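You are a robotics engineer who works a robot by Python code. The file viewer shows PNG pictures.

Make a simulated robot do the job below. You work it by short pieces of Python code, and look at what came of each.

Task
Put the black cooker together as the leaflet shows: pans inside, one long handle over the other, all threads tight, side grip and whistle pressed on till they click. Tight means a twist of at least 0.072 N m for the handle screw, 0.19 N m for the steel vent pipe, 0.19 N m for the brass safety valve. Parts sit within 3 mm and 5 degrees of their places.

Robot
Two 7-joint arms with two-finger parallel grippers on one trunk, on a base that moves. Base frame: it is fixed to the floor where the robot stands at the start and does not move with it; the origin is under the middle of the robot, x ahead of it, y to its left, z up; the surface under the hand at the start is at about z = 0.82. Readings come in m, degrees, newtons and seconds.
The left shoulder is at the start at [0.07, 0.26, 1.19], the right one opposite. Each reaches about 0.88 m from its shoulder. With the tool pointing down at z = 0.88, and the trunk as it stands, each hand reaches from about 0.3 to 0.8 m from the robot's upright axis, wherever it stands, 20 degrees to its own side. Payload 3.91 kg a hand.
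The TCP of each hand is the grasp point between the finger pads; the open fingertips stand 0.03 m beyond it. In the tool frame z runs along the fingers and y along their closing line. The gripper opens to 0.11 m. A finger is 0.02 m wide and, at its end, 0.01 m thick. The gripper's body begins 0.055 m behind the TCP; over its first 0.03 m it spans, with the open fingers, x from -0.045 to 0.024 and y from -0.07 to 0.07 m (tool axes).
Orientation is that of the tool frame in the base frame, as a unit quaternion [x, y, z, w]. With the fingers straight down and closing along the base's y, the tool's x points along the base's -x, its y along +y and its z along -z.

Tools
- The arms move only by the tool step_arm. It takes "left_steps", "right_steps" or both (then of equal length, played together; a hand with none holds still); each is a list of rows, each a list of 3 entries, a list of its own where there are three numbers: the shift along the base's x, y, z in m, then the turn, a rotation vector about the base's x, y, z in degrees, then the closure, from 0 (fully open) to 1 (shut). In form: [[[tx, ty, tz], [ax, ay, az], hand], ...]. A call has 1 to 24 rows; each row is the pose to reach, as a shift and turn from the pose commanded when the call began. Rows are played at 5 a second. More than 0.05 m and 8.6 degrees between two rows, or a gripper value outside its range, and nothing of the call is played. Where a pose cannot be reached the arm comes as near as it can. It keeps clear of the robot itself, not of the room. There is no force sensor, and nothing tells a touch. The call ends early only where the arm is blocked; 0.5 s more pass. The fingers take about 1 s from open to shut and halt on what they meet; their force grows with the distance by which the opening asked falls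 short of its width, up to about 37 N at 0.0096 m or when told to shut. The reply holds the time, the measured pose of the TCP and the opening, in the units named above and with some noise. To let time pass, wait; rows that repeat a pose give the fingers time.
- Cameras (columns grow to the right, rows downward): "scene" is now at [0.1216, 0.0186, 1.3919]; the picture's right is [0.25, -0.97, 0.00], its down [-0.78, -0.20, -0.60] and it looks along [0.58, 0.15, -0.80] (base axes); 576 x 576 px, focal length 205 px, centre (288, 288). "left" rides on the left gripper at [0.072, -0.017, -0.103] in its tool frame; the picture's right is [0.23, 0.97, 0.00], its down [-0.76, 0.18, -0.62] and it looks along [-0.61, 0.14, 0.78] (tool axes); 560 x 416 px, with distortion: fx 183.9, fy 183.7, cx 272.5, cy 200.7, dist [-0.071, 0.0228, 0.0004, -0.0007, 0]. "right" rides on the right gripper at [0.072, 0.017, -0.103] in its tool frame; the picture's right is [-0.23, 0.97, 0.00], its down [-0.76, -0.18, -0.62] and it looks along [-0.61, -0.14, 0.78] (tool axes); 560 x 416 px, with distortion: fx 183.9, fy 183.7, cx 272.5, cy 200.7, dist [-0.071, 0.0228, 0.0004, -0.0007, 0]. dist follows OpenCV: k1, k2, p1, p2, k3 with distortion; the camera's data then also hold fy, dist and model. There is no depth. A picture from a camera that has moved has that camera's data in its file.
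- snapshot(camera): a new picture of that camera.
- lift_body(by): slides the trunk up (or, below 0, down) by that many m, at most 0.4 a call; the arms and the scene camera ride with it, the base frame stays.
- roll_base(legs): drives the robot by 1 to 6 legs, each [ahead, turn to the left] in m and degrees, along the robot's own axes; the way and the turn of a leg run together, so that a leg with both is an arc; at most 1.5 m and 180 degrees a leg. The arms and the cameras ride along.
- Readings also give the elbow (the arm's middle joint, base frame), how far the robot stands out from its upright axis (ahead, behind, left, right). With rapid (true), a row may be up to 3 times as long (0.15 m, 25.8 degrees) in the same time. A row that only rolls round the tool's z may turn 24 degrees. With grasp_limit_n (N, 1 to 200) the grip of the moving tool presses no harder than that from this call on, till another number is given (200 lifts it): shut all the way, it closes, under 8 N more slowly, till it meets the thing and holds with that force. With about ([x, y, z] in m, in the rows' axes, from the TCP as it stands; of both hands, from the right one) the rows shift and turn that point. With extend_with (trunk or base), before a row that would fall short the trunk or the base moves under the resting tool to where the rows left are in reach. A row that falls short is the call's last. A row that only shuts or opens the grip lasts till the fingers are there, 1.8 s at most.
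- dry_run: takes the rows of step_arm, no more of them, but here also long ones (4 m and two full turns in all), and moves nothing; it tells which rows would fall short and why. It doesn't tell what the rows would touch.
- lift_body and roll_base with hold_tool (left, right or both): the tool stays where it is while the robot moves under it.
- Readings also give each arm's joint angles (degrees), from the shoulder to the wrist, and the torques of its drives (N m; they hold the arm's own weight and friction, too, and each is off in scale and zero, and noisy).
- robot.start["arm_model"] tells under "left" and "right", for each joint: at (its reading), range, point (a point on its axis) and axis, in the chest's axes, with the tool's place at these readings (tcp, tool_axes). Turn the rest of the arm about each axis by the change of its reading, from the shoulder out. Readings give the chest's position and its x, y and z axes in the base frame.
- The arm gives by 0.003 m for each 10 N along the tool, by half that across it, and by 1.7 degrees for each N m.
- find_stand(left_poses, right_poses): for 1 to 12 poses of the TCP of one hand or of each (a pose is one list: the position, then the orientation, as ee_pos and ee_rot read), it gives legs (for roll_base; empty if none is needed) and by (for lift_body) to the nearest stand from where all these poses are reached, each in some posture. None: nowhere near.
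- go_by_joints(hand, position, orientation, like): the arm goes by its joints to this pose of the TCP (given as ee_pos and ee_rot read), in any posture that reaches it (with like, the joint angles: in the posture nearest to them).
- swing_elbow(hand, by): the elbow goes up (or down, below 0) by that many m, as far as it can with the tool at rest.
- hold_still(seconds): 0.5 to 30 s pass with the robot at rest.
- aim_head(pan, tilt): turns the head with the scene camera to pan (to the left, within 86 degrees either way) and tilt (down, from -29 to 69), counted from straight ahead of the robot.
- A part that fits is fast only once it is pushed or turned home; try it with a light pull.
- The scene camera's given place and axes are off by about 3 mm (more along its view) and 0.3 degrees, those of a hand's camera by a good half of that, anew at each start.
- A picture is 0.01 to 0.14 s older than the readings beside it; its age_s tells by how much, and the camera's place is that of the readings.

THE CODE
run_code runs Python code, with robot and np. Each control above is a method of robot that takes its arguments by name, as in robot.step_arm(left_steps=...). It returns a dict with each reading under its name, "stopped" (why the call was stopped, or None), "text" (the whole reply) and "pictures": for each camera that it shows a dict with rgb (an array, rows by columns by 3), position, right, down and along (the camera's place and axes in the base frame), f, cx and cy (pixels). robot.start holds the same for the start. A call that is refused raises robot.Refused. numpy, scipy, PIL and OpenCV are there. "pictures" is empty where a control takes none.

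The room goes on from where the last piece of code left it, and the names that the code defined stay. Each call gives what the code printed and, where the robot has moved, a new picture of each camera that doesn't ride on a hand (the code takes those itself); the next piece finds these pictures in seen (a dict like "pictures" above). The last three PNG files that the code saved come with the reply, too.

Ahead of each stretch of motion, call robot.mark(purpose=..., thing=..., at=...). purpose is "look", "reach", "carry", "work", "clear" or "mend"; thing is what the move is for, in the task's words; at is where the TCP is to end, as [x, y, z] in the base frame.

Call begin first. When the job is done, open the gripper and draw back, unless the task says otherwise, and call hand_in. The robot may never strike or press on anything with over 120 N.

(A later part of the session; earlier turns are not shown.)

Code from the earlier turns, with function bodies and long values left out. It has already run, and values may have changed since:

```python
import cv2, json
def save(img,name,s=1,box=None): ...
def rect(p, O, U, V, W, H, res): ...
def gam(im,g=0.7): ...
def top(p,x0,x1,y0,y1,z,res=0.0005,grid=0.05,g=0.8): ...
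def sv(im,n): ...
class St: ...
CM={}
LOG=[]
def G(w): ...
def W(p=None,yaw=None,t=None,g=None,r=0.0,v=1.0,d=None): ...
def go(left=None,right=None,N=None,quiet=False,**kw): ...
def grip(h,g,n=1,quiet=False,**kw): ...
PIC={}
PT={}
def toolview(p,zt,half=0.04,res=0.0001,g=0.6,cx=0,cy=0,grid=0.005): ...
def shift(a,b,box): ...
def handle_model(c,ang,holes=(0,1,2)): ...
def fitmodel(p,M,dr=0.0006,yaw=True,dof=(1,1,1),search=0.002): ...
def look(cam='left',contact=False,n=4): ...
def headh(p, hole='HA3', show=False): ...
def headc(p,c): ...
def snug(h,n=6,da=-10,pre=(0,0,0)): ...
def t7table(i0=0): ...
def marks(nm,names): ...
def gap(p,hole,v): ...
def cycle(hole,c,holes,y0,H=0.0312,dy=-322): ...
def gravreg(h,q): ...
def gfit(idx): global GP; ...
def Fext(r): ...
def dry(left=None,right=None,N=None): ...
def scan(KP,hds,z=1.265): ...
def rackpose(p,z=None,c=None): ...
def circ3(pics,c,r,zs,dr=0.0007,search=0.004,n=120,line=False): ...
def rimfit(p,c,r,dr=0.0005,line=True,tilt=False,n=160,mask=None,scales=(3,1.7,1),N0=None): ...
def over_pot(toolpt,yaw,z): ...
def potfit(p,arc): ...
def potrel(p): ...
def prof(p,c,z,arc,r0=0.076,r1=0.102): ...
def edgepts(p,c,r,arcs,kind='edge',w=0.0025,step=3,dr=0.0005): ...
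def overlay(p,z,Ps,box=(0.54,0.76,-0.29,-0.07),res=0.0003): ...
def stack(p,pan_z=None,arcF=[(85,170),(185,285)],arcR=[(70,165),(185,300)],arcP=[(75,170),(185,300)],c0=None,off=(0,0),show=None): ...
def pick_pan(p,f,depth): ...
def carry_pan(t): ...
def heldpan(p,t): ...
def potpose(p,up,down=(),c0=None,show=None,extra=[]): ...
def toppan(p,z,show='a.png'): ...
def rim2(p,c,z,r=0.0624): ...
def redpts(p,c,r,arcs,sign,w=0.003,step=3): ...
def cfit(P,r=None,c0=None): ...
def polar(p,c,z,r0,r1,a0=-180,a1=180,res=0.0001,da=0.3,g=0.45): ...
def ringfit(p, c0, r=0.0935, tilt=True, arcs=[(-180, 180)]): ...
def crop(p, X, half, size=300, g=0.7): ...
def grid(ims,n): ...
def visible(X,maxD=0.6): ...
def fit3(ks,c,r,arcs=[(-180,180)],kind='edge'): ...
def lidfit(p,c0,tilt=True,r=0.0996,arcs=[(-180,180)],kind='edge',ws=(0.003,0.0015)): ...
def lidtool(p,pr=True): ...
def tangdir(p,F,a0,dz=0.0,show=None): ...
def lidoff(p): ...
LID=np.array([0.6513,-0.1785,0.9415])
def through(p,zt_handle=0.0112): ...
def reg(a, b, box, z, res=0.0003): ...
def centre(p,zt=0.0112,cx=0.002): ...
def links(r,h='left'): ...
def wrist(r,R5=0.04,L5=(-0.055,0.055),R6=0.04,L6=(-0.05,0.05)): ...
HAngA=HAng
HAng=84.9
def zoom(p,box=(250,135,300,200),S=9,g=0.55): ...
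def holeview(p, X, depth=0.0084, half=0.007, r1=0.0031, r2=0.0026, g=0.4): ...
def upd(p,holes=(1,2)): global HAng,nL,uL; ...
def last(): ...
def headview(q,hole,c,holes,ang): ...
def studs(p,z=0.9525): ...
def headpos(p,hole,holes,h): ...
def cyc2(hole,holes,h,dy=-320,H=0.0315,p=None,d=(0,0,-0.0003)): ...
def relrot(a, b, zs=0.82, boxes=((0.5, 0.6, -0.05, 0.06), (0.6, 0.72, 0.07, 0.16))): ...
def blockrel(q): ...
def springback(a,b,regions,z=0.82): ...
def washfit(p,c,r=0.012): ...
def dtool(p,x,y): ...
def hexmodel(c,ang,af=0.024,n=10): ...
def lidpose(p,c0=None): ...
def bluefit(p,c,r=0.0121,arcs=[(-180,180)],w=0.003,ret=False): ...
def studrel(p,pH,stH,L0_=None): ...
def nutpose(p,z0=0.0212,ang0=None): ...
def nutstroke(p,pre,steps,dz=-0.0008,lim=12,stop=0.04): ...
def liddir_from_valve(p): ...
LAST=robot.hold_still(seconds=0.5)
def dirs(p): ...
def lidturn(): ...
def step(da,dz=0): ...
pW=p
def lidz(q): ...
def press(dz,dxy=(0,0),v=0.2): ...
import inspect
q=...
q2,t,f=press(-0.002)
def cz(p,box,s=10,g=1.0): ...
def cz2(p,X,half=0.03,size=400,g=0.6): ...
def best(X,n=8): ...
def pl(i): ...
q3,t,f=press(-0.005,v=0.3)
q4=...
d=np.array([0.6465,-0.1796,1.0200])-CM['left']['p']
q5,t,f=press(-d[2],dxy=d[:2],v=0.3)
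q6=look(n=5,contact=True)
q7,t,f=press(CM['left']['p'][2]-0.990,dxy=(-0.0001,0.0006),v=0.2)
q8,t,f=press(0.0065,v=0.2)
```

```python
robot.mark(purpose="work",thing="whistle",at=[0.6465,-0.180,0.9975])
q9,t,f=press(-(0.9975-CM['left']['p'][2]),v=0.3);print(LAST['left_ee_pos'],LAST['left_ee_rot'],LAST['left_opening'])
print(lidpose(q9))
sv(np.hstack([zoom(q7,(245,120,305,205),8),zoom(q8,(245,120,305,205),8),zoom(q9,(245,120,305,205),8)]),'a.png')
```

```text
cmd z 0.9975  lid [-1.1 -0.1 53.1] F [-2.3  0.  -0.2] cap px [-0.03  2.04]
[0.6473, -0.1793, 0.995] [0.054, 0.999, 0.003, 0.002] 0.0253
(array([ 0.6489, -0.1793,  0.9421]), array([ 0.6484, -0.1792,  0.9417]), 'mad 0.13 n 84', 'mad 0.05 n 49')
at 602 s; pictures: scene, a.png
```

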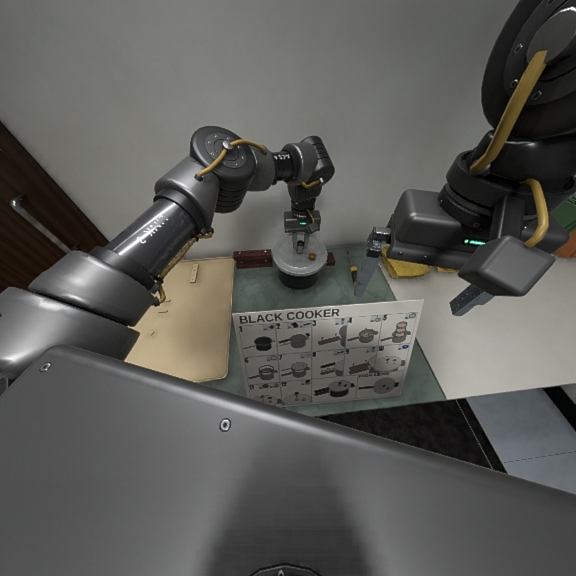

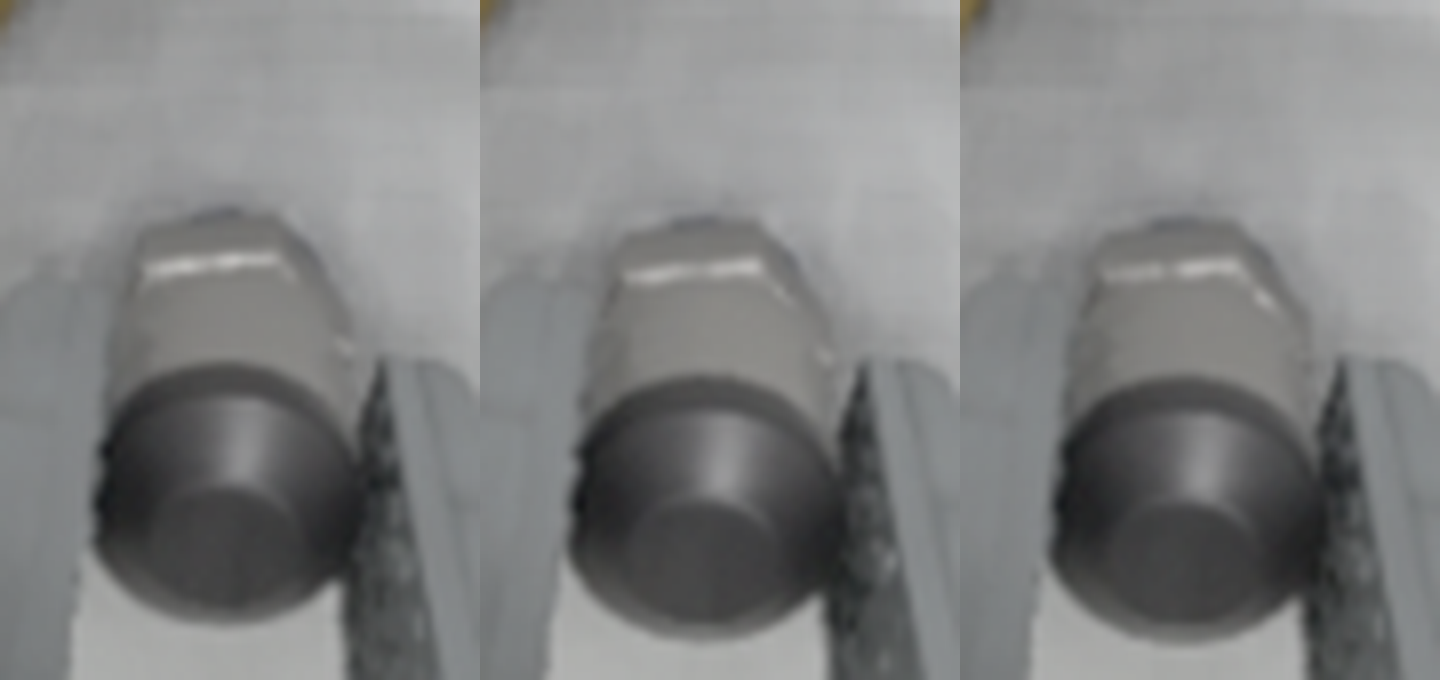

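```python
for i in range(len(LOG)):
    r,c=LOG[i]
    if 225<r['clock']<345 and abs(r['left_ee_pos'][2]-0.92)>0.0:
        print(i,r['clock'],np.round(r['left_ee_pos'],3),round(c['left']['yaw']),r['left_opening'],np.round(Fext(r)[0],1))
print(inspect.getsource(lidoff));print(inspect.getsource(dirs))
for p in (PIC['L210'],q,q2,q3,q4,q5,q6,q7,q8,q9):
    try: print(p['name'],lidoff(p),dirs(p))
    except Exception as e: print(p['name'],e)
```

```text
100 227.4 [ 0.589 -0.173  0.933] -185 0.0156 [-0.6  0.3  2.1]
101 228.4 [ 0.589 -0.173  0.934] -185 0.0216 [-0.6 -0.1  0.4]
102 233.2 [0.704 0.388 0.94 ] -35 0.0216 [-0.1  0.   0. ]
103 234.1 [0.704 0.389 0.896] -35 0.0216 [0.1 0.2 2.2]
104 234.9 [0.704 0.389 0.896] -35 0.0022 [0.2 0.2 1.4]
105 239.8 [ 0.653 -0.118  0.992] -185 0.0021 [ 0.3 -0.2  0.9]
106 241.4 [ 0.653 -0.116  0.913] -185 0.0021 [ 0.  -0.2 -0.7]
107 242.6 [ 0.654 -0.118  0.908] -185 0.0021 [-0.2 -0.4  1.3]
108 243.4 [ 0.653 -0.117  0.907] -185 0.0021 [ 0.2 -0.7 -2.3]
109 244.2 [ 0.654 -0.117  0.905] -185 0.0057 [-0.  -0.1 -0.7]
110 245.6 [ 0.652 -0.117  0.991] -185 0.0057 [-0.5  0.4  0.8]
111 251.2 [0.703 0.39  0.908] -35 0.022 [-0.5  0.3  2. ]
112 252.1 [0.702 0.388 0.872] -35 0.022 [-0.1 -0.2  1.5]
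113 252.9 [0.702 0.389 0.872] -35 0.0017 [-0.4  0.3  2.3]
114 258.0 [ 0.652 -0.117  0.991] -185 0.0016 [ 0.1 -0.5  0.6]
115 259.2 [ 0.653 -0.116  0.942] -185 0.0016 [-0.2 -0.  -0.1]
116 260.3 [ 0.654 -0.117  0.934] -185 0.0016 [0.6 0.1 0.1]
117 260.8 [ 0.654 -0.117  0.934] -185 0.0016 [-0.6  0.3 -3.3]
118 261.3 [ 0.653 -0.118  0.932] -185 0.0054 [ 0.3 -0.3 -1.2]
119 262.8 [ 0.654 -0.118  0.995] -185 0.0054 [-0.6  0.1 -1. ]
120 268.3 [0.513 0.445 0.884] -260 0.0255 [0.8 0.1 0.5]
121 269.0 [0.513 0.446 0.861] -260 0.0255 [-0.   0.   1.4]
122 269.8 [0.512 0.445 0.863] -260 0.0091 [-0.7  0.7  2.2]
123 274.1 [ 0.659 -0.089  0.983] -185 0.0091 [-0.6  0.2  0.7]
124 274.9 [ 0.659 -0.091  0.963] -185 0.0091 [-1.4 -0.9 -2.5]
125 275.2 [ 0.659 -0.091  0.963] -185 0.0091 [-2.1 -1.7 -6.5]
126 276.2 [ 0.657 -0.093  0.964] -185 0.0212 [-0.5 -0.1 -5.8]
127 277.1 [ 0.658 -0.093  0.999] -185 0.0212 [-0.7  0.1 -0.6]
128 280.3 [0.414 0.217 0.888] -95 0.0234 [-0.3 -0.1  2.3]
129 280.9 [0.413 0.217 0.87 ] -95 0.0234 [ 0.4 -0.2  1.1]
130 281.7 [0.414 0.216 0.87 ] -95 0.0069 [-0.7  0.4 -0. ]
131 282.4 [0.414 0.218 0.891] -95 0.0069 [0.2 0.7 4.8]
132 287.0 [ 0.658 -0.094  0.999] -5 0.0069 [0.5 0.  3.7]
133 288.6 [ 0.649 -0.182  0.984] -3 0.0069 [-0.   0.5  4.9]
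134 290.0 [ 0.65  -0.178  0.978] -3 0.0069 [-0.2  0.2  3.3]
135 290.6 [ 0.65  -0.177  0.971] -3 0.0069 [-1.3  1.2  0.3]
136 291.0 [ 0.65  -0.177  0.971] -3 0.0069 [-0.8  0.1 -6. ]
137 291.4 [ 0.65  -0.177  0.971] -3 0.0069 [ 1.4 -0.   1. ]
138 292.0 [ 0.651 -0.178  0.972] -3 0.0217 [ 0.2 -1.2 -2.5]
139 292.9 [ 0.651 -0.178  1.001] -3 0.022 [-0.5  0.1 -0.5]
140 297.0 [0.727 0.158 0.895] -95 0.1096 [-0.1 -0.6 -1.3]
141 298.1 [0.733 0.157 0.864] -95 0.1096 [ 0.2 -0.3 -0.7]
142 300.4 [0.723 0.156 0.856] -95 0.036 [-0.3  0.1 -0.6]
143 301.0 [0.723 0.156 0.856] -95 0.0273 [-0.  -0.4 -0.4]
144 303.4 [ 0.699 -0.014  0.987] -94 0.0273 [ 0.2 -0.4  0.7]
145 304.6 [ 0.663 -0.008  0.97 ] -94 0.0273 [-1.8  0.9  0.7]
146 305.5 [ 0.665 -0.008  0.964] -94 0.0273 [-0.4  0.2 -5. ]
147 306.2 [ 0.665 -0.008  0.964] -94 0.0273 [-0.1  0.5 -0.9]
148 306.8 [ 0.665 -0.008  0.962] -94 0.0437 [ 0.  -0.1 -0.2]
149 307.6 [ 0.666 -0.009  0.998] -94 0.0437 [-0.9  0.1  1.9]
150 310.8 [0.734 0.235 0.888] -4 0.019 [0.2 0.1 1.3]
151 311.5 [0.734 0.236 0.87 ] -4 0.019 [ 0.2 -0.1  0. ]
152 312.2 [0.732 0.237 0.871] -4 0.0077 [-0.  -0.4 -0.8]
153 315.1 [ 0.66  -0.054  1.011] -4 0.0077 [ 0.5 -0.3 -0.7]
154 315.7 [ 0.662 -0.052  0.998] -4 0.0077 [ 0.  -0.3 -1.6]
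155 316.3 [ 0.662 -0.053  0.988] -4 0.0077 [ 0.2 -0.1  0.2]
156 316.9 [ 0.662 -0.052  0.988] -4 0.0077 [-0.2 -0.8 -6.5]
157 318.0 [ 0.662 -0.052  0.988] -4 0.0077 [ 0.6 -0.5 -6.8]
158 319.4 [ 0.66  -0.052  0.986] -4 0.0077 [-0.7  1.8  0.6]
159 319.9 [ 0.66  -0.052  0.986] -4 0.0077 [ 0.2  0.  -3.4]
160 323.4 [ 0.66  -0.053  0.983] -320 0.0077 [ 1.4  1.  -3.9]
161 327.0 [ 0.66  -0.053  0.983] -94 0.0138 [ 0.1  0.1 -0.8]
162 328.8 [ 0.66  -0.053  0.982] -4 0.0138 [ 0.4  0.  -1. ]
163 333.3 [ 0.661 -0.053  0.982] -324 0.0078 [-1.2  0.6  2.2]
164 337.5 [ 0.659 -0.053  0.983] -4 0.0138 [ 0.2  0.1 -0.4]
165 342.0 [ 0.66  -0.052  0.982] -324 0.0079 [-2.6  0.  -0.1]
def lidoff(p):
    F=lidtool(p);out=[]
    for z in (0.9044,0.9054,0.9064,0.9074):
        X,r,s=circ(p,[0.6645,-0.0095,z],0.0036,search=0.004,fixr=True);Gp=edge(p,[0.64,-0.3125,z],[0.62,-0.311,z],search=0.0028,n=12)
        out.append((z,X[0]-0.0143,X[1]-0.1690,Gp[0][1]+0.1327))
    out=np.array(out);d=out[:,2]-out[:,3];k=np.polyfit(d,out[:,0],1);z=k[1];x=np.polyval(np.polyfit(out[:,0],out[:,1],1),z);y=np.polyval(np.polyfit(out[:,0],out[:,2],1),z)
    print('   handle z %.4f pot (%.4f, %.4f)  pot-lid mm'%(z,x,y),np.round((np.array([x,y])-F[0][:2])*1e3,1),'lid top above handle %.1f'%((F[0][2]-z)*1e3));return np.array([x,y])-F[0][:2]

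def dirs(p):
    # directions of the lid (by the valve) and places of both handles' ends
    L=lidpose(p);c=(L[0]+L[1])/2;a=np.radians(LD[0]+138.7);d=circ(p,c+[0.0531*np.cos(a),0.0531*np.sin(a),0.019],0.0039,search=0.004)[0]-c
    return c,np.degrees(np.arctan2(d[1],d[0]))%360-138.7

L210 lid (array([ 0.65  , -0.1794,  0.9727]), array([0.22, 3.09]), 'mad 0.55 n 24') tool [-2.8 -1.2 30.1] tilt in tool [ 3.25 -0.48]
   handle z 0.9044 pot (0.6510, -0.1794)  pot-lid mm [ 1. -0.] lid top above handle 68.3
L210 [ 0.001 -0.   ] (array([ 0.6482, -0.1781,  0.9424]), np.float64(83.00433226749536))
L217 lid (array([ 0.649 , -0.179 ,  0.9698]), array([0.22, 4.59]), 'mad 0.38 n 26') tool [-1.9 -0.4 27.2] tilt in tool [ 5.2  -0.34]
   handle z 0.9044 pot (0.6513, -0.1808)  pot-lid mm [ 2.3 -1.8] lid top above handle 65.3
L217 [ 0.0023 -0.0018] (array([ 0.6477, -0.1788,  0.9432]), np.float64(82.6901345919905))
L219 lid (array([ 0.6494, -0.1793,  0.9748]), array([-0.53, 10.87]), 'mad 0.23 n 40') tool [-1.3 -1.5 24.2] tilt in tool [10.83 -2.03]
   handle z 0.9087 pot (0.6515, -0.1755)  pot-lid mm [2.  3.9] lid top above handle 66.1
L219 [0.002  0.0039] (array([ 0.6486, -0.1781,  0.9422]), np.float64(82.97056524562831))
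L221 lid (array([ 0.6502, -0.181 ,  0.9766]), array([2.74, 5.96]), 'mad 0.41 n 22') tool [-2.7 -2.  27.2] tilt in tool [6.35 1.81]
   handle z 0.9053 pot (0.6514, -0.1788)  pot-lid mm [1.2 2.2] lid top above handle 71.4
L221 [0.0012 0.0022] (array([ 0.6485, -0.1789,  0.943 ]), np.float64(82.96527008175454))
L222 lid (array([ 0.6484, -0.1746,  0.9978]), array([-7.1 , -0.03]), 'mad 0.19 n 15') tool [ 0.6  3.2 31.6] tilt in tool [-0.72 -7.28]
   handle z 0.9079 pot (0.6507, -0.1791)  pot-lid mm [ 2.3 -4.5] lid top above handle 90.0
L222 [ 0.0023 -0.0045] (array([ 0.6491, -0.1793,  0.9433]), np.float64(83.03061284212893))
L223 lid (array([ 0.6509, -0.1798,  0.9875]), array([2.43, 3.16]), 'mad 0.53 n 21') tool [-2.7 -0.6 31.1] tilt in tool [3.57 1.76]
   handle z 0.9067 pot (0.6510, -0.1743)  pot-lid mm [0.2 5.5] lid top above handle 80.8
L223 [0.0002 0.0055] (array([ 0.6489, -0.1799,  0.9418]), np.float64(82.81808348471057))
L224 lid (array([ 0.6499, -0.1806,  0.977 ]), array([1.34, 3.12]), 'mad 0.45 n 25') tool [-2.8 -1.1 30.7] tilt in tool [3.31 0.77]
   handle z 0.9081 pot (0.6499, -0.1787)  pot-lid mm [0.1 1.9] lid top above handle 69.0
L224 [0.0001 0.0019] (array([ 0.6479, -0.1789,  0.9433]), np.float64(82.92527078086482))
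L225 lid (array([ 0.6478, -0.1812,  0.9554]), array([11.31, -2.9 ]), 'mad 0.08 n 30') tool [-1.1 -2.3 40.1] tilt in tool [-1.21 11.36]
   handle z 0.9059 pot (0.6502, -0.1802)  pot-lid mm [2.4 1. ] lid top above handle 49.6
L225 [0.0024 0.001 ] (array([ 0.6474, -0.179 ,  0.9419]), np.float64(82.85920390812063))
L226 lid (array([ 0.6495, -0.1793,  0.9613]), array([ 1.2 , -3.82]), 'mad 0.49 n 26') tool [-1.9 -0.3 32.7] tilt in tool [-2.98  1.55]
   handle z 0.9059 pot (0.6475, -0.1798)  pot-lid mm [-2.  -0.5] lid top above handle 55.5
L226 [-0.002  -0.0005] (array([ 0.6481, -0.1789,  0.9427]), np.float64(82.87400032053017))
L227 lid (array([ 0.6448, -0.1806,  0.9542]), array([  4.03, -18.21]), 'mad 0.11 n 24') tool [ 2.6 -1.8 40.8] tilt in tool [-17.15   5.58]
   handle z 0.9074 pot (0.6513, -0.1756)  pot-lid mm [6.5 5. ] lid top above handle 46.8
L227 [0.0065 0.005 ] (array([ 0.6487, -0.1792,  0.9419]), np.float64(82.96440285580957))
at 602 s; pictures: none, as the robot has not moved
```

```python
robot.mark(purpose="mend",thing="whistle",at=[0.6466,-0.1802,0.988])
go(left=[W(p=[0.6465,-0.1800,1.030],v=0.4),W(p=[0.6466,-0.1803,1.0180],v=0.3)],quiet=True)
qa=look(n=5,contact=True);t=lidz(qa);print(np.round(t*1e3,1),np.round(Fext(LAST)[0],1),LAST['left_ee_pos'],LAST['left_ee_rot'],shift(pW,qa,(259,166,290,196)))
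print(dtool(qa,t[0]+0.00045,t[1]+0.0002))
```

```text
[-0.9  0.7 73.2] [-0.6  0.5  2.4] [0.6475, -0.1803, 1.014] [0.054, 0.999, 0.003, 0.001] [0.02 1.99]
[0.0005 0.0008 0.    ]
at 604 s; pictures: scene
```

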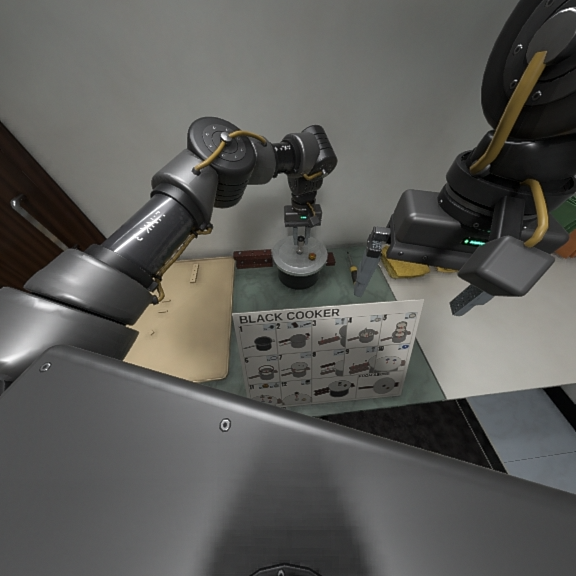

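```python
go(left=[W(d=[0.0003,0.0007,-0.0003],v=0.2,r=0.0002),W(d=[0,0,-0.009],v=0.2)],quiet=True)
qb=look(n=5,contact=True);t=lidz(qb);f=Fext(LAST)[0];print(CM['left']['p'],np.round(t*1e3,1),np.round(f,1),LAST['left_ee_pos'])
if t[2]<0.067 and f[2]>-3:
    qq,t,f=press(CM['left']['p'][2]-0.9980,v=0.2);print(LAST['left_ee_pos'])
    for dz in (0.001,0.001,0.001,0.001,0.001,0.0015):
        qq,t,f=press(dz,v=0.2);print(LAST['left_ee_pos'],LAST['left_ee_rot'])
```

```text
[ 0.6469 -0.1796  1.0087] [-0.3 -0.3 64.8] [ 0.6 -0.2  0.8] [0.6484, -0.1789, 1.0076]
cmd z 0.9980  lid [-0.9 -0.5 53.8] F [-0.2  0.3 -0. ] cap px [-0.04  2.03]
[0.6473, -0.1781, 0.996]
cmd z 0.9970  lid [-0.8 -0.5 53.4] F [-0.  -0.1 -0.2] cap px [-0.05  2.05]
[0.6474, -0.1781, 0.9955] [0.054, 0.999, 0.003, 0.001]
cmd z 0.9960  lid [-0.8 -0.5 52.9] F [ 0.1 -0.2  0.3] cap px [-0.02  2.03]
[0.6473, -0.1778, 0.9961] [0.054, 0.999, 0.003, 0.001]
cmd z 0.9950  lid [-0.6 -0.4 51.9] F [-0.3 -0.1  0.3] cap px [-0.05  2.04]
[0.6489, -0.1784, 0.9949] [0.054, 0.999, 0.002, 0.001]
cmd z 0.9940  lid [-0.6 -0.1 51. ] F [-2.1  2.8 -1.6] cap px [-0.09  2.08]
[0.6476, -0.1794, 0.9923] [0.054, 0.999, 0.001, 0.004]
cmd z 0.9930  lid [-0.6 -0.1 51. ] F [-1.1  0.9 -4.1] cap px [-0.09  2.09]
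[0.6476, -0.1794, 0.9923] [0.055, 0.998, 0.001, 0.003]
cmd z 0.9915  lid [-0.6 -0.1 51. ] F [-0.1  0.2 -7. ] cap px [-0.09  2.07]
[0.6476, -0.1794, 0.9923] [0.055, 0.998, 0.002, 0.003]
at 608 s; pictures: scene
```

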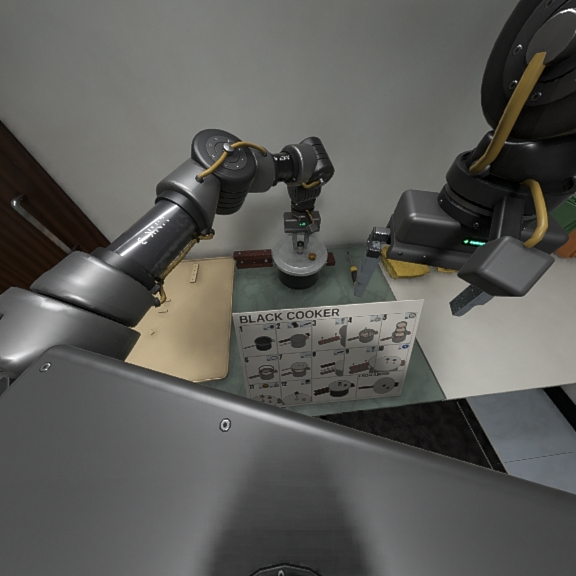

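```python
robot.mark(purpose="work",thing="whistle",at=[0.6469,-0.1796,0.9959])
qq,t,f=press(0.004,v=0.2);print(LAST['left_ee_pos'],LAST['left_ee_rot'])
qq,t,f=press(-(0.9945-CM['left']['p'][2]),v=0.1);print(LAST['left_ee_pos'],LAST['left_ee_rot'])
qc,t,f=press(-0.0013,v=0.1);print(LAST['left_ee_pos'],LAST['left_ee_rot'])
```

```text
cmd z 0.9875  lid [-0.5 -0.1 51. ] F [ -2.1   2.3 -13.6] cap px [-0.07  2.05]
[0.6475, -0.1794, 0.9922] [0.055, 0.998, 0.0, 0.003]
cmd z 0.9945  lid [-0.6 -0.1 51. ] F [0.1 0.6 0.5] cap px [-0.08  2.08]
[0.6476, -0.1794, 0.9923] [0.055, 0.998, 0.002, 0.003]
cmd z 0.9958  lid [-0.6 -0.1 51. ] F [-0.4  0.2  3.1] cap px [-0.09  2.08]
[0.6476, -0.1794, 0.9923] [0.055, 0.998, 0.002, 0.003]
at 610 s; pictures: scene
```

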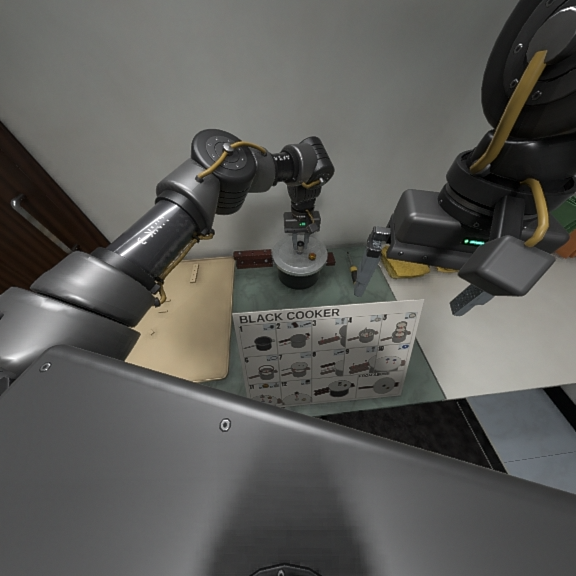

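```python
robot.mark(purpose="work",thing="whistle",at=[0.6469,-0.1796,1.003])
go(left=[W(d=[0,0,-0.0015],v=0.2)],quiet=True)
grip('left',G(0.036),quiet=True)
qd=look(n=6);print(np.round(lidz(qd)*1e3,1),LAST['left_opening'],LAST['left_ee_pos'])
go(left=[W(p=[0.6469,-0.1796,1.0245],v=0.5)],quiet=True)
qe=look(n=6);print(np.round(lidz(qe)*1e3,1),LAST['left_opening'],LAST['left_ee_pos'])
zt=lidz(qe)[2]-0.0452
sv(np.hstack([toolview(qd,lidz(qd)[2]-0.0452,0.025,0.00008),toolview(qe,zt,0.025,0.00008)]),'a.png')
```

```text
[-0.1  0.4 49.7] 0.0353 [0.648, -0.1793, 0.9907]
[-1.1 -0.6 80.3] 0.0353 [0.6476, -0.1787, 1.0241]
at 612 s; pictures: scene, a.png
```

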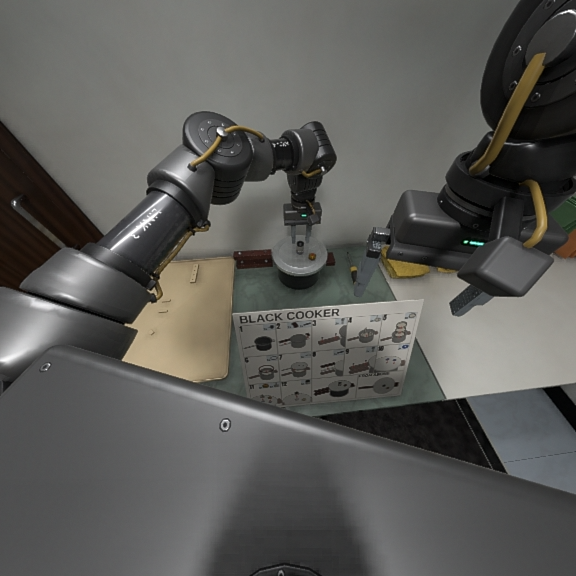

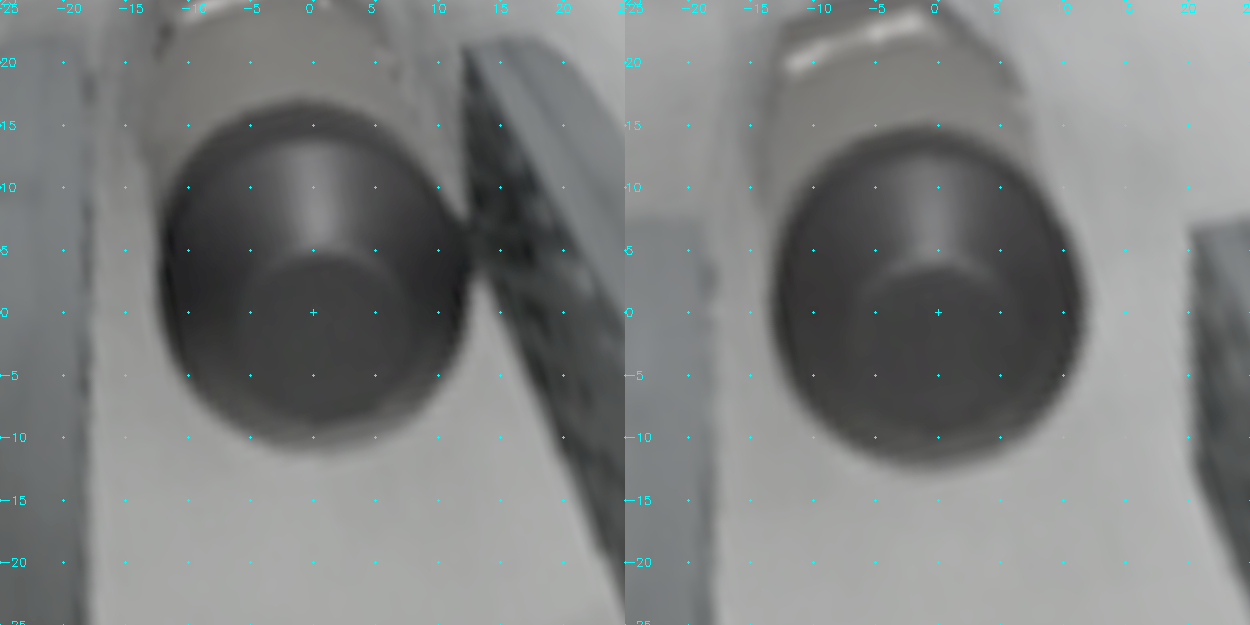

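```python
go(left=[W(d=[0.0003,0,0.0005],g=G(0.001),v=0.5)],quiet=True)
print(LAST['left_opening'])
def press2(dz,v=0.2):
    try: go(left=[W(d=[0,0,-dz],v=v)],quiet=True)
    except RuntimeError as e: print('blocked')
    q=look(n=5,contact=True);t=lidz(q);f=Fext(LAST)[0]
    print('cmd z %.4f  lid'%CM['left']['p'][2],np.round(t*1e3,1),'F',np.round(f,1),LAST['left_ee_pos'],LAST['left_ee_rot'],LAST['left_opening']);return q,t,f
qf,t,f=press2(0.008)
qg,t,f=press2(0.007)
sv(np.hstack([zoom(qf,(240,110,310,205),8),zoom(qg,(240,110,310,205),8)]),'a.png')
```

```text
0.0
cmd z 1.0170  lid [-0.5 -0.7 77.4] F [-0.  -0.8 -9.7] [0.6476, -0.1784, 1.02] [0.051, 0.999, 0.001, 0.004] 0.0
cmd z 1.0100  lid [-0.3 -0.7 77.5] F [ -2.   -0.  -19.6] [0.6474, -0.1783, 1.02] [0.05, 0.999, -0.002, 0.006] 0.0
at 615 s; pictures: scene, a.png
```

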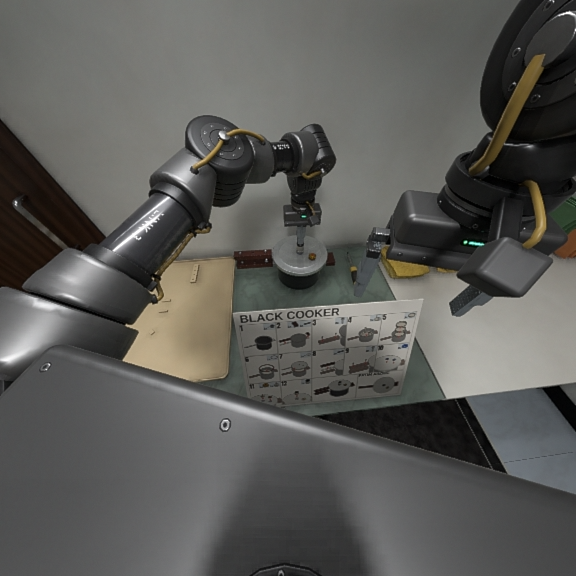

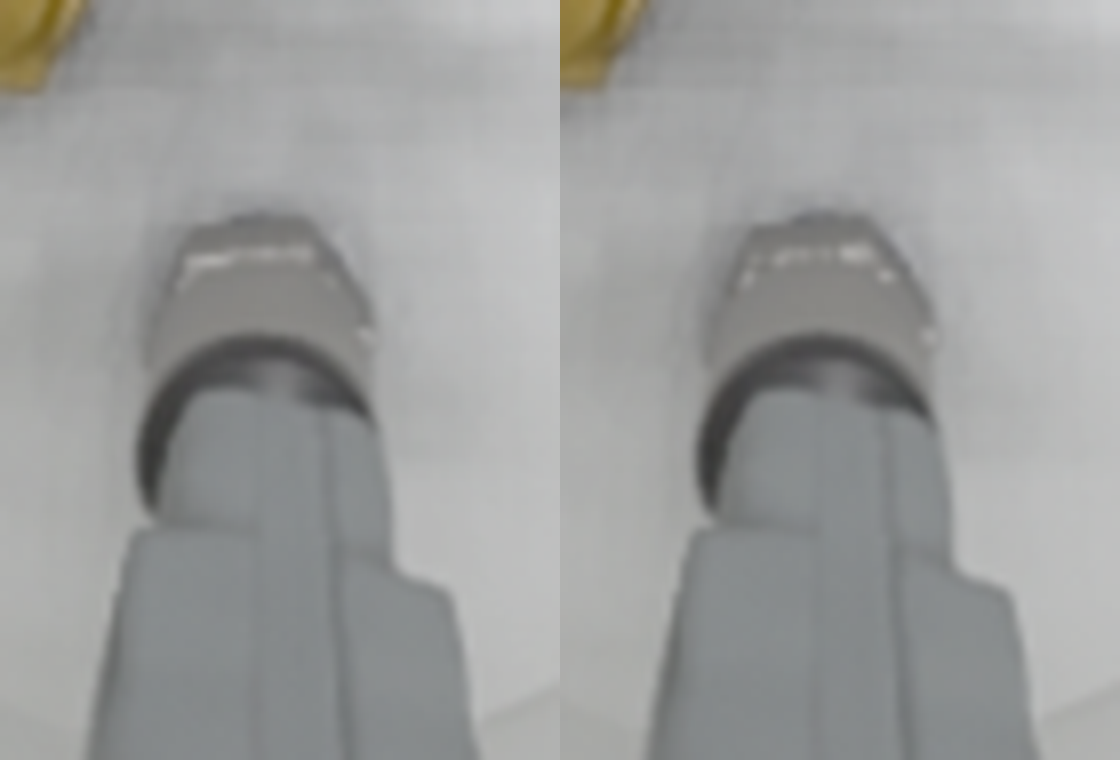

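```python
qh,t,f=press2(0.006)
if f[2]>-36: qi,t,f=press2(0.005)
print(shift(qf,qh,(255,135,290,160)),shift(qf,qi,(255,135,290,160)))
```

```text
cmd z 1.0040  lid [-0.1 -0.6 77.5] F [ -2.4  -0.8 -30.4] [0.6472, -0.1783, 1.0199] [0.05, 0.999, -0.002, 0.008] 0.0
cmd z 0.9990  lid [-0.  -0.5 77.5] F [ -3.3  -0.8 -40.4] [0.6471, -0.1782, 1.0199] [0.049, 0.999, -0.002, 0.009] 0.0
[ 0.14 -0.1 ] [ 0.15 -0.15]
at 616 s; pictures: scene
```

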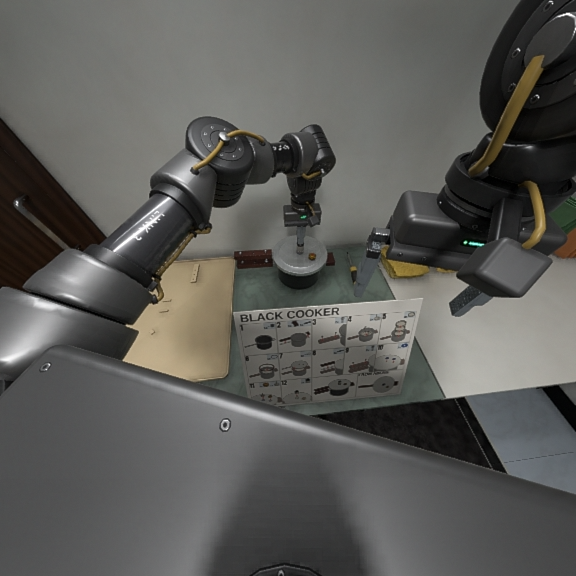

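```python
robot.mark(purpose="work",thing="whistle",at=[0.6469,-0.1796,0.997])
go(left=[W(p=[0.6470,-0.1796,1.0235],v=0.4),W(p=[0.6470,-0.1796,1.0260],g=G(0.038),v=0.5)],quiet=True)
print(LAST['left_opening'])
go(left=[W(p=[0.6468,-0.1797,0.9950],v=0.5)],quiet=True)
qj=look(n=5);print(np.round(lidz(qj)*1e3,1),np.round(Fext(LAST)[0],1),LAST['left_opening'])
grip('left',1.0,quiet=True)
qk=look(n=5,contact=True);print(np.round(lidz(qk)*1e3,1),np.round(Fext(LAST)[0],1),LAST['left_opening'],LAST['left_ee_pos'])
z0=lidz(qk)[2]
for dz in (0.0012,0.0006,0.0006,0.0006):
    ql,t,f=press2(-dz,v=0.1)
    if t[2]>z0+0.0006: print('freed');break
```

```text
0.0378
[-0.7 -0.6 50.6] [ 0.4 -0.1 -0.3] 0.0378
[-0.4 -0.2 50.6] [0.8 0.4 1. ] 0.0254 [0.6475, -0.179, 0.9929]
cmd z 0.9962  lid [-0.4 -0.2 50.6] F [0.8 0.7 3.2] [0.6475, -0.179, 0.9929] [0.053, 0.999, 0.002, 0.002] 0.0254
cmd z 0.9968  lid [-0.7 -0.5 52.5] F [-1.5  1.   2. ] [0.6469, -0.1784, 0.995] [0.052, 0.999, 0.002, 0.005] 0.0254
freed
at 620 s; pictures: scene
```

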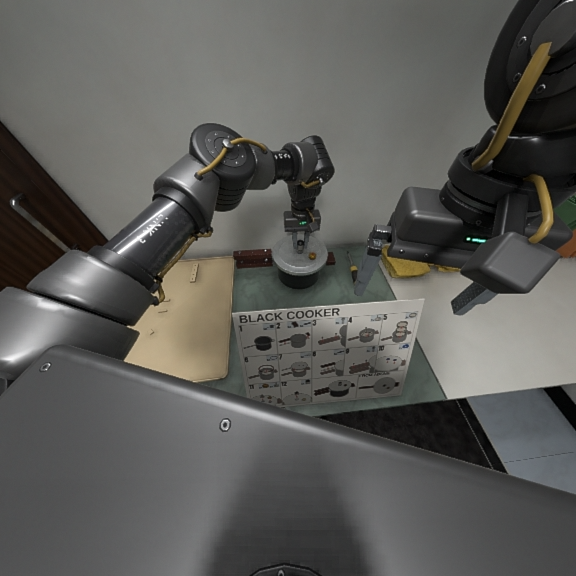

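```python
robot.mark(purpose="mend",thing="whistle",at=[0.6468,-0.1797,0.988])
go(left=[W(p=[0.6468,-0.1797,1.030],v=0.4),W(p=[0.6468,-0.1797,1.0190],v=0.3)],quiet=True)
qa=look(n=5,contact=True);t=lidz(qa);print(np.round(t*1e3,1),np.round(Fext(LAST)[0],1),LAST['left_ee_pos'],LAST['left_ee_rot'],LAST['left_opening'])
dd=dtool(qa,t[0]+0.0004,t[1]+0.0002);print(dd)
```

```text
[-1.3 -0.7 75. ] [0.6 0.  0.3] [0.647, -0.1798, 1.018] [0.051, 0.999, 0.001, 0.002] 0.0254
[ 0.0008 -0.0006  0.    ]
at 621 s; pictures: scene
```

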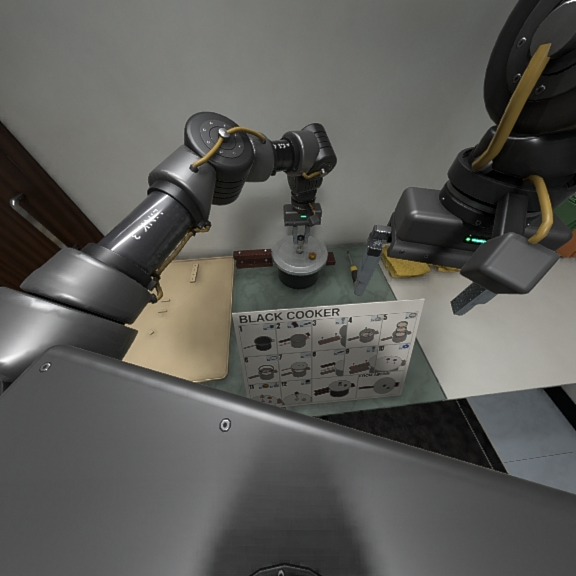

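```python
go(left=[W(d=[0.0005,-0.0004,-0.001],v=0.2,r=0.0002),W(d=[0,0,-0.010],v=0.2)],quiet=True)
qb=look(n=5,contact=True);t=lidz(qb);f=Fext(LAST)[0];print(CM['left']['p'],np.round(t*1e3,1),np.round(f,1),LAST['left_ee_pos'])
if t[2]<0.066 and f[2]>-3:
    robot.mark(purpose="work",thing="whistle",at=[0.6472,-0.180,0.988])
    qm,t,f=press2(CM['left']['p'][2]-0.9875,v=0.15)
    qn,t,f=press2(-(0.9940-CM['left']['p'][2]),v=0.1)
```

```text
[ 0.6473 -0.1801  1.008 ] [-0.7  0.  64.3] [0.5 0.1 0.5] [0.6482, -0.1792, 1.0053]
cmd z 0.9875  lid [-0.4 -0.2 50.6] F [ -0.4   0.6 -11.8] [0.6486, -0.1801, 0.9923] [0.051, 0.999, 0.001, 0.005] 0.0254
cmd z 0.9940  lid [-0.4 -0.2 50.6] F [-0.   0.3  0.3] [0.6486, -0.1802, 0.9924] [0.051, 0.999, 0.001, 0.004] 0.0254
at 623 s; pictures: scene
```

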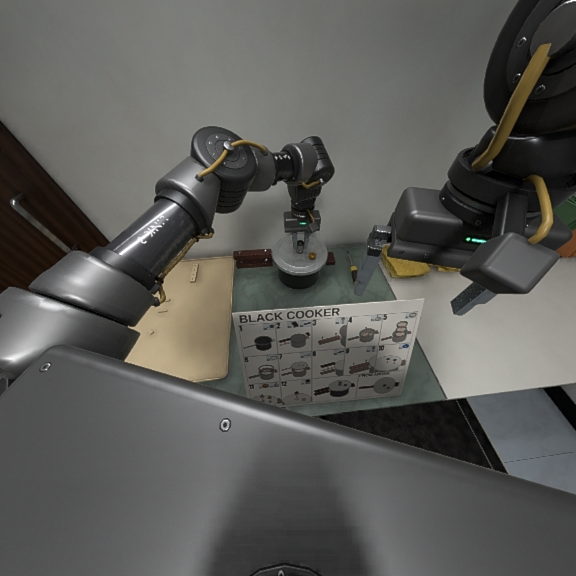

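```python
qo,t,f=press2(-0.0010,v=0.05)
```

```text
cmd z 0.9950  lid [-0.4 -0.2 50.6] F [ 0.9 -0.4 -0.9] [0.6487, -0.1802, 0.9924] [0.051, 0.999, 0.001, 0.004] 0.0254
at 624 s; pictures: scene
```

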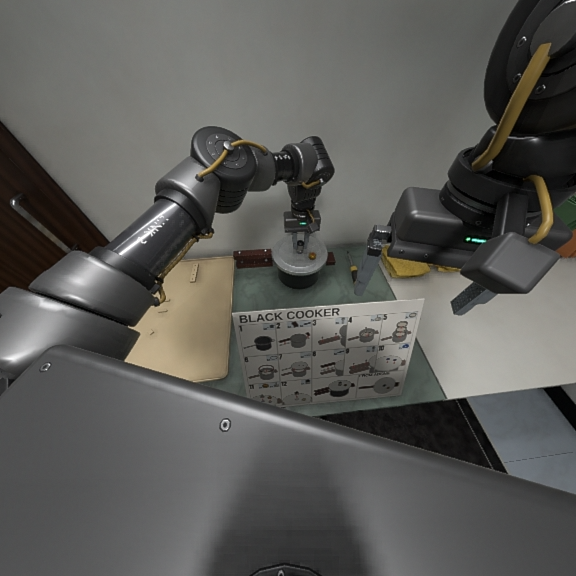

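```python
qp,t,f=press2(-0.0007,v=0.05)
```

```text
cmd z 0.9957  lid [-0.4 -0.2 50.6] F [0.6 0.4 2.9] [0.6487, -0.1802, 0.9924] [0.052, 0.999, 0.002, 0.003] 0.0254
at 624 s; pictures: scene
```

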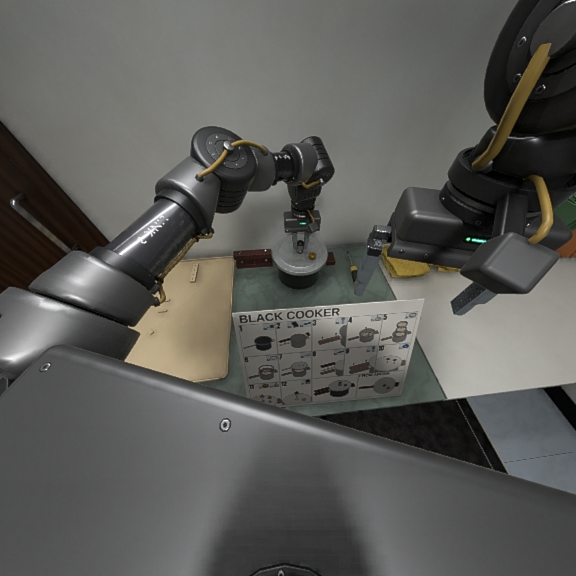

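```python
robot.mark(purpose="clear",thing="whistle",at=[0.6473,-0.180,1.03])
go(left=[W(d=[0,0,-0.0028],v=0.2)],quiet=True)
grip('left',G(0.040),quiet=True)
qr=look(n=5);print(np.round(lidz(qr)*1e3,1),LAST['left_opening'])
path=[W(p=[0.6473,-0.180,1.035],v=0.7,r=0.01),W(p=[0.660,-0.06,1.035],yaw=-60,g=G(0.045),r=0.03),W(p=[0.674,0.045,1.002],yaw=-94.7)]
print(dry(left=path))
robot.mark(purpose="reach",thing="long handle",at=[0.674,0.045,1.002])
go(left=path)
p1=look(n=8)
save(gam(p1['rgb'],0.7),'a.png',2.2)
```

```text
[-1.2  0.2 48.4] 0.0404
14 rows: every row is in reach
True
left p [0.6749 0.0456 1.0008] err mm [ 0.9  0.6 -1.2] yaw -94.9 (-0.17) tilt [-0.42 -0.23] open 0.0445 
   q [108.6, 32.1, -125.8, 83.8, -65.7, 18.2, 71.0] tq [21.29, -3.83, 5.39, -1.73, 0.06, 0.17, 0.19] elb [0.542, 0.2304, 1.3431]
   t 628.3 chest [-0.0001, 0.0002, 1.2558] stopped None
at 628 s; pictures: scene, a.png
```

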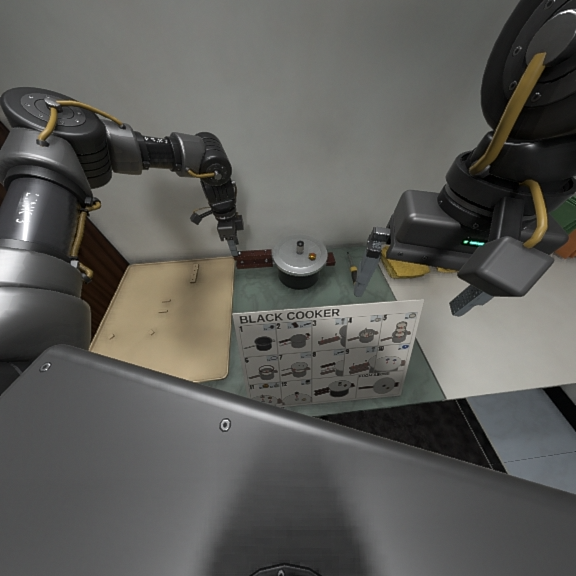

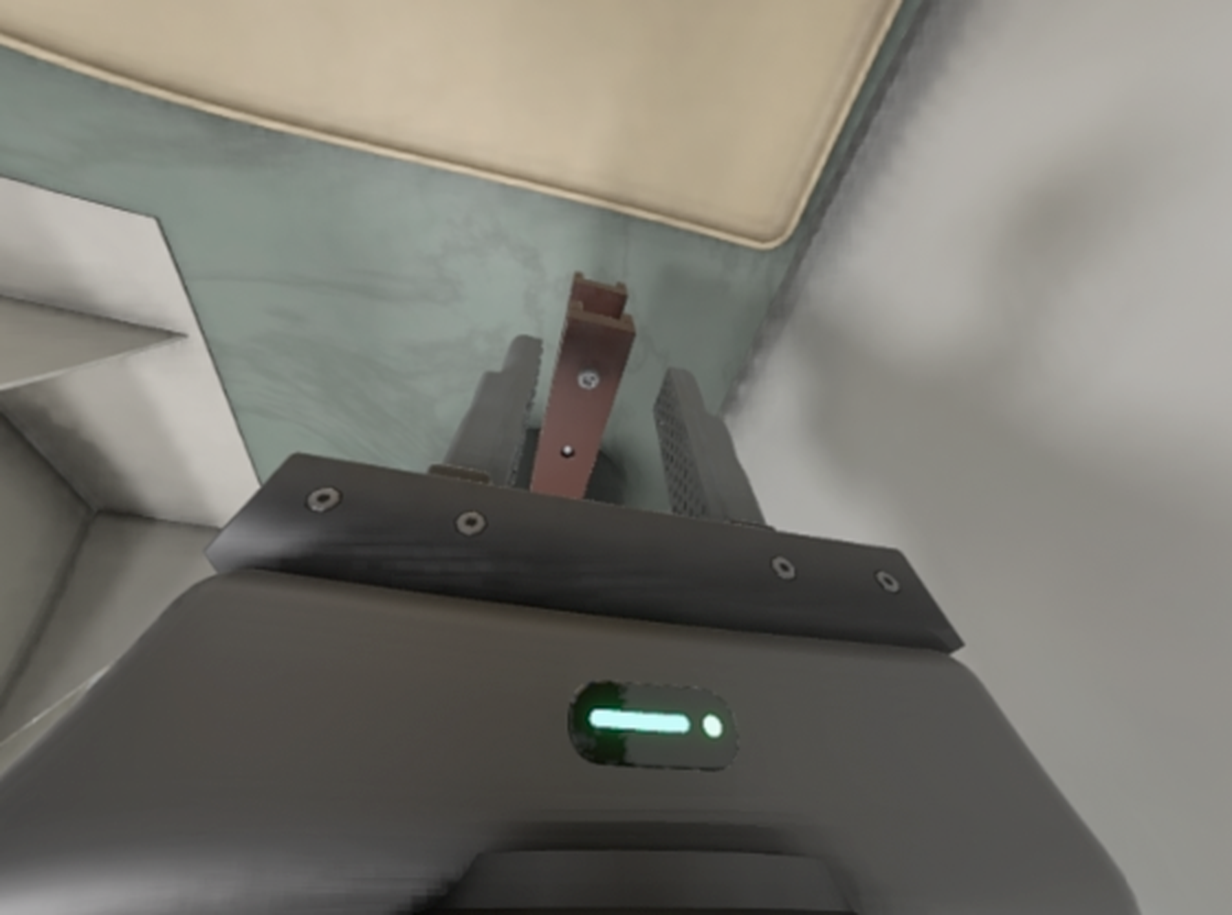

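```python
print(PT,HAng,HAngA,LID)
def planv(p,z,c,half=0.035,res=0.0001,g=0.55):
    n=int(2*half/res)
    im=gam(rect(p,np.array([c[0]-half,c[1]+half,z]),np.array([1,0,0.]),np.array([0,-1,0.]),n,n,res),g).copy()
    for a in np.arange(np.ceil((c[0]-half)*200)/200,c[0]+half,0.005):
        i=int(round((a-c[0]+half)/res));cv2.putText(im,'%d'%round(a*1e3),(i-12,12),0,0.4,(0,255,255),1)
        for b in np.arange(np.ceil((c[1]-half)*200)/200,c[1]+half,0.005):
            j=int(round((c[1]+half-b)/res));cv2.drawMarker(im,(i,j),(0,255,255),cv2.MARKER_CROSS,3,1);cv2.putText(im,'%d'%round(b*1e3),(0,j+4),0,0.4,(0,255,255),1)
    return im
sv(np.hstack([planv(p1,0.9505,(0.675,0.055)),planv(p1,0.9054,(0.675,0.055))]),'a.png')
```

```text
{'hA1': array([0.5503, 0.2657, 0.8452]), 'hA2': array([0.5951, 0.2621, 0.8454]), 'hA3': array([0.64  , 0.2583, 0.8453]), 'lt1': array([0.5378, 0.2056, 0.8399]), 'w1': array([0.5612, 0.3347, 0.8331]), 'pt3': array([0.6682, 0.035 , 0.8966]), 'pt1': array([ 0.6612, -0.0547,  0.8965]), 'lt3': array([0.6274, 0.1979, 0.8396]), 'valve': array([0.6904, 0.2066, 0.8414]), 's1': array([0.6863, 0.2396, 0.845 ]), 'stc': array([0.4137, 0.2169, 0.8424]), 'sto': array([0.3775, 0.2553, 0.8441]), 'hB1': array([0.7741, 0.1989, 0.8453]), 'hB2': array([0.7705, 0.154 , 0.8454]), 'hB3': array([0.7669, 0.1091, 0.8453]), 'w2': array([0.7199, 0.3432, 0.8277]), 'HA3': array([0.669 , 0.0334, 0.9054]), 'HA2': array([ 0.6655, -0.0115,  0.9054]), 'HA1': array([ 0.662 , -0.0564,  0.9054]), 's2': array([0.7094, 0.2375, 0.8451]), 's3': array([0.7346, 0.2357, 0.8455]), 's4': array([0.7582, 0.2338, 0.8455]), 'rk0': array([0.4702, 0.4256, 0.8351]), 'rk1': array([0.4216, 0.3844, 0.8351]), 'rk2': array([0.3806, 0.4328, 0.8351]), 'rk3': array([0.429 , 0.4738, 0.8351]), 'rk4': array([0.4473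, 0.4273, 0.8351]), 'rk5': array([0.4034, 0.431 , 0.8351]), 'HB2': array([ 0.664 , -0.0076,  0.9505]), 'HB1': array([ 0.6606, -0.0524,  0.9505]), 'HB3': array([0.6675, 0.0373, 0.9505])} 85.5877937584622 85.6 [ 0.6487 -0.1782  0.9416]
at 628 s; pictures: a.png
```

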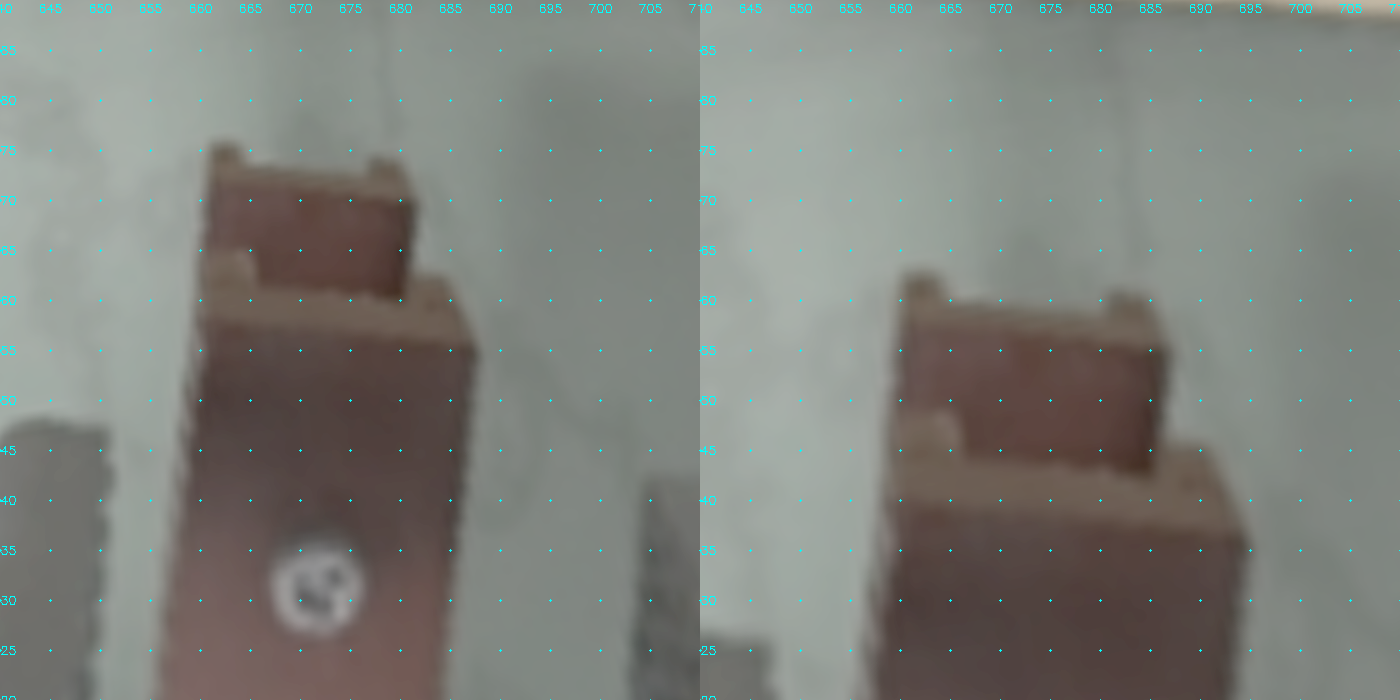

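```python
def planv2(p,z,x0,x1,y0,y1,res=0.0002,g=0.55,gr=0.01):
    # x to the top, y to the left
    return top(p,x0,x1,y0,y1,z,res,gr,g)
for p in (qe,qa,qr):
    print(p['name'],np.round(dirs(p)[0],4),round(dirs(p)[1],2))
sv(np.vstack([planv2(qa,0.9505,0.62,0.71,-0.33,0.07,0.00025),planv2(qa,0.9054,0.60,0.69,-0.33,0.07,0.00025)]),'a.png')
T,da,s,n=fitmodel(p1,handle_model([0.667,-0.0105,0.9505],84.0,holes=(1,)),search=0.003);print(T([0.667,-0.0105,0.9505]),84+da,s,n)
for p in (qe,qa,qr):
    T,da,s,n=fitmodel(p,handle_model([0.668,-0.0095,0.9505],83.8,holes=(1,)),search=0.003);print(p['name'],T([0.668,-0.0095,0.9505]),83.8+da,s,n)
```

```text
L241 [ 0.6491 -0.1795  0.9437] 83.09
L250 [ 0.6491 -0.1803  0.9429] 83.19
L256 [ 0.6492 -0.1797  0.9432] 83.21
[ 0.6665 -0.0097  0.9525] 84.03944851651829 2.46922417034084 151
L241 [ 0.6673 -0.0105  0.9536] 83.79910013897482 2.8257327277981035 180
L250 [ 0.6674 -0.0098  0.9508] 84.09134260570336 2.988167838338234 180
L256 [ 0.6675 -0.0097  0.9521] 83.96140178895426 3.0736275014551406 180
at 628 s; pictures: a.png
```

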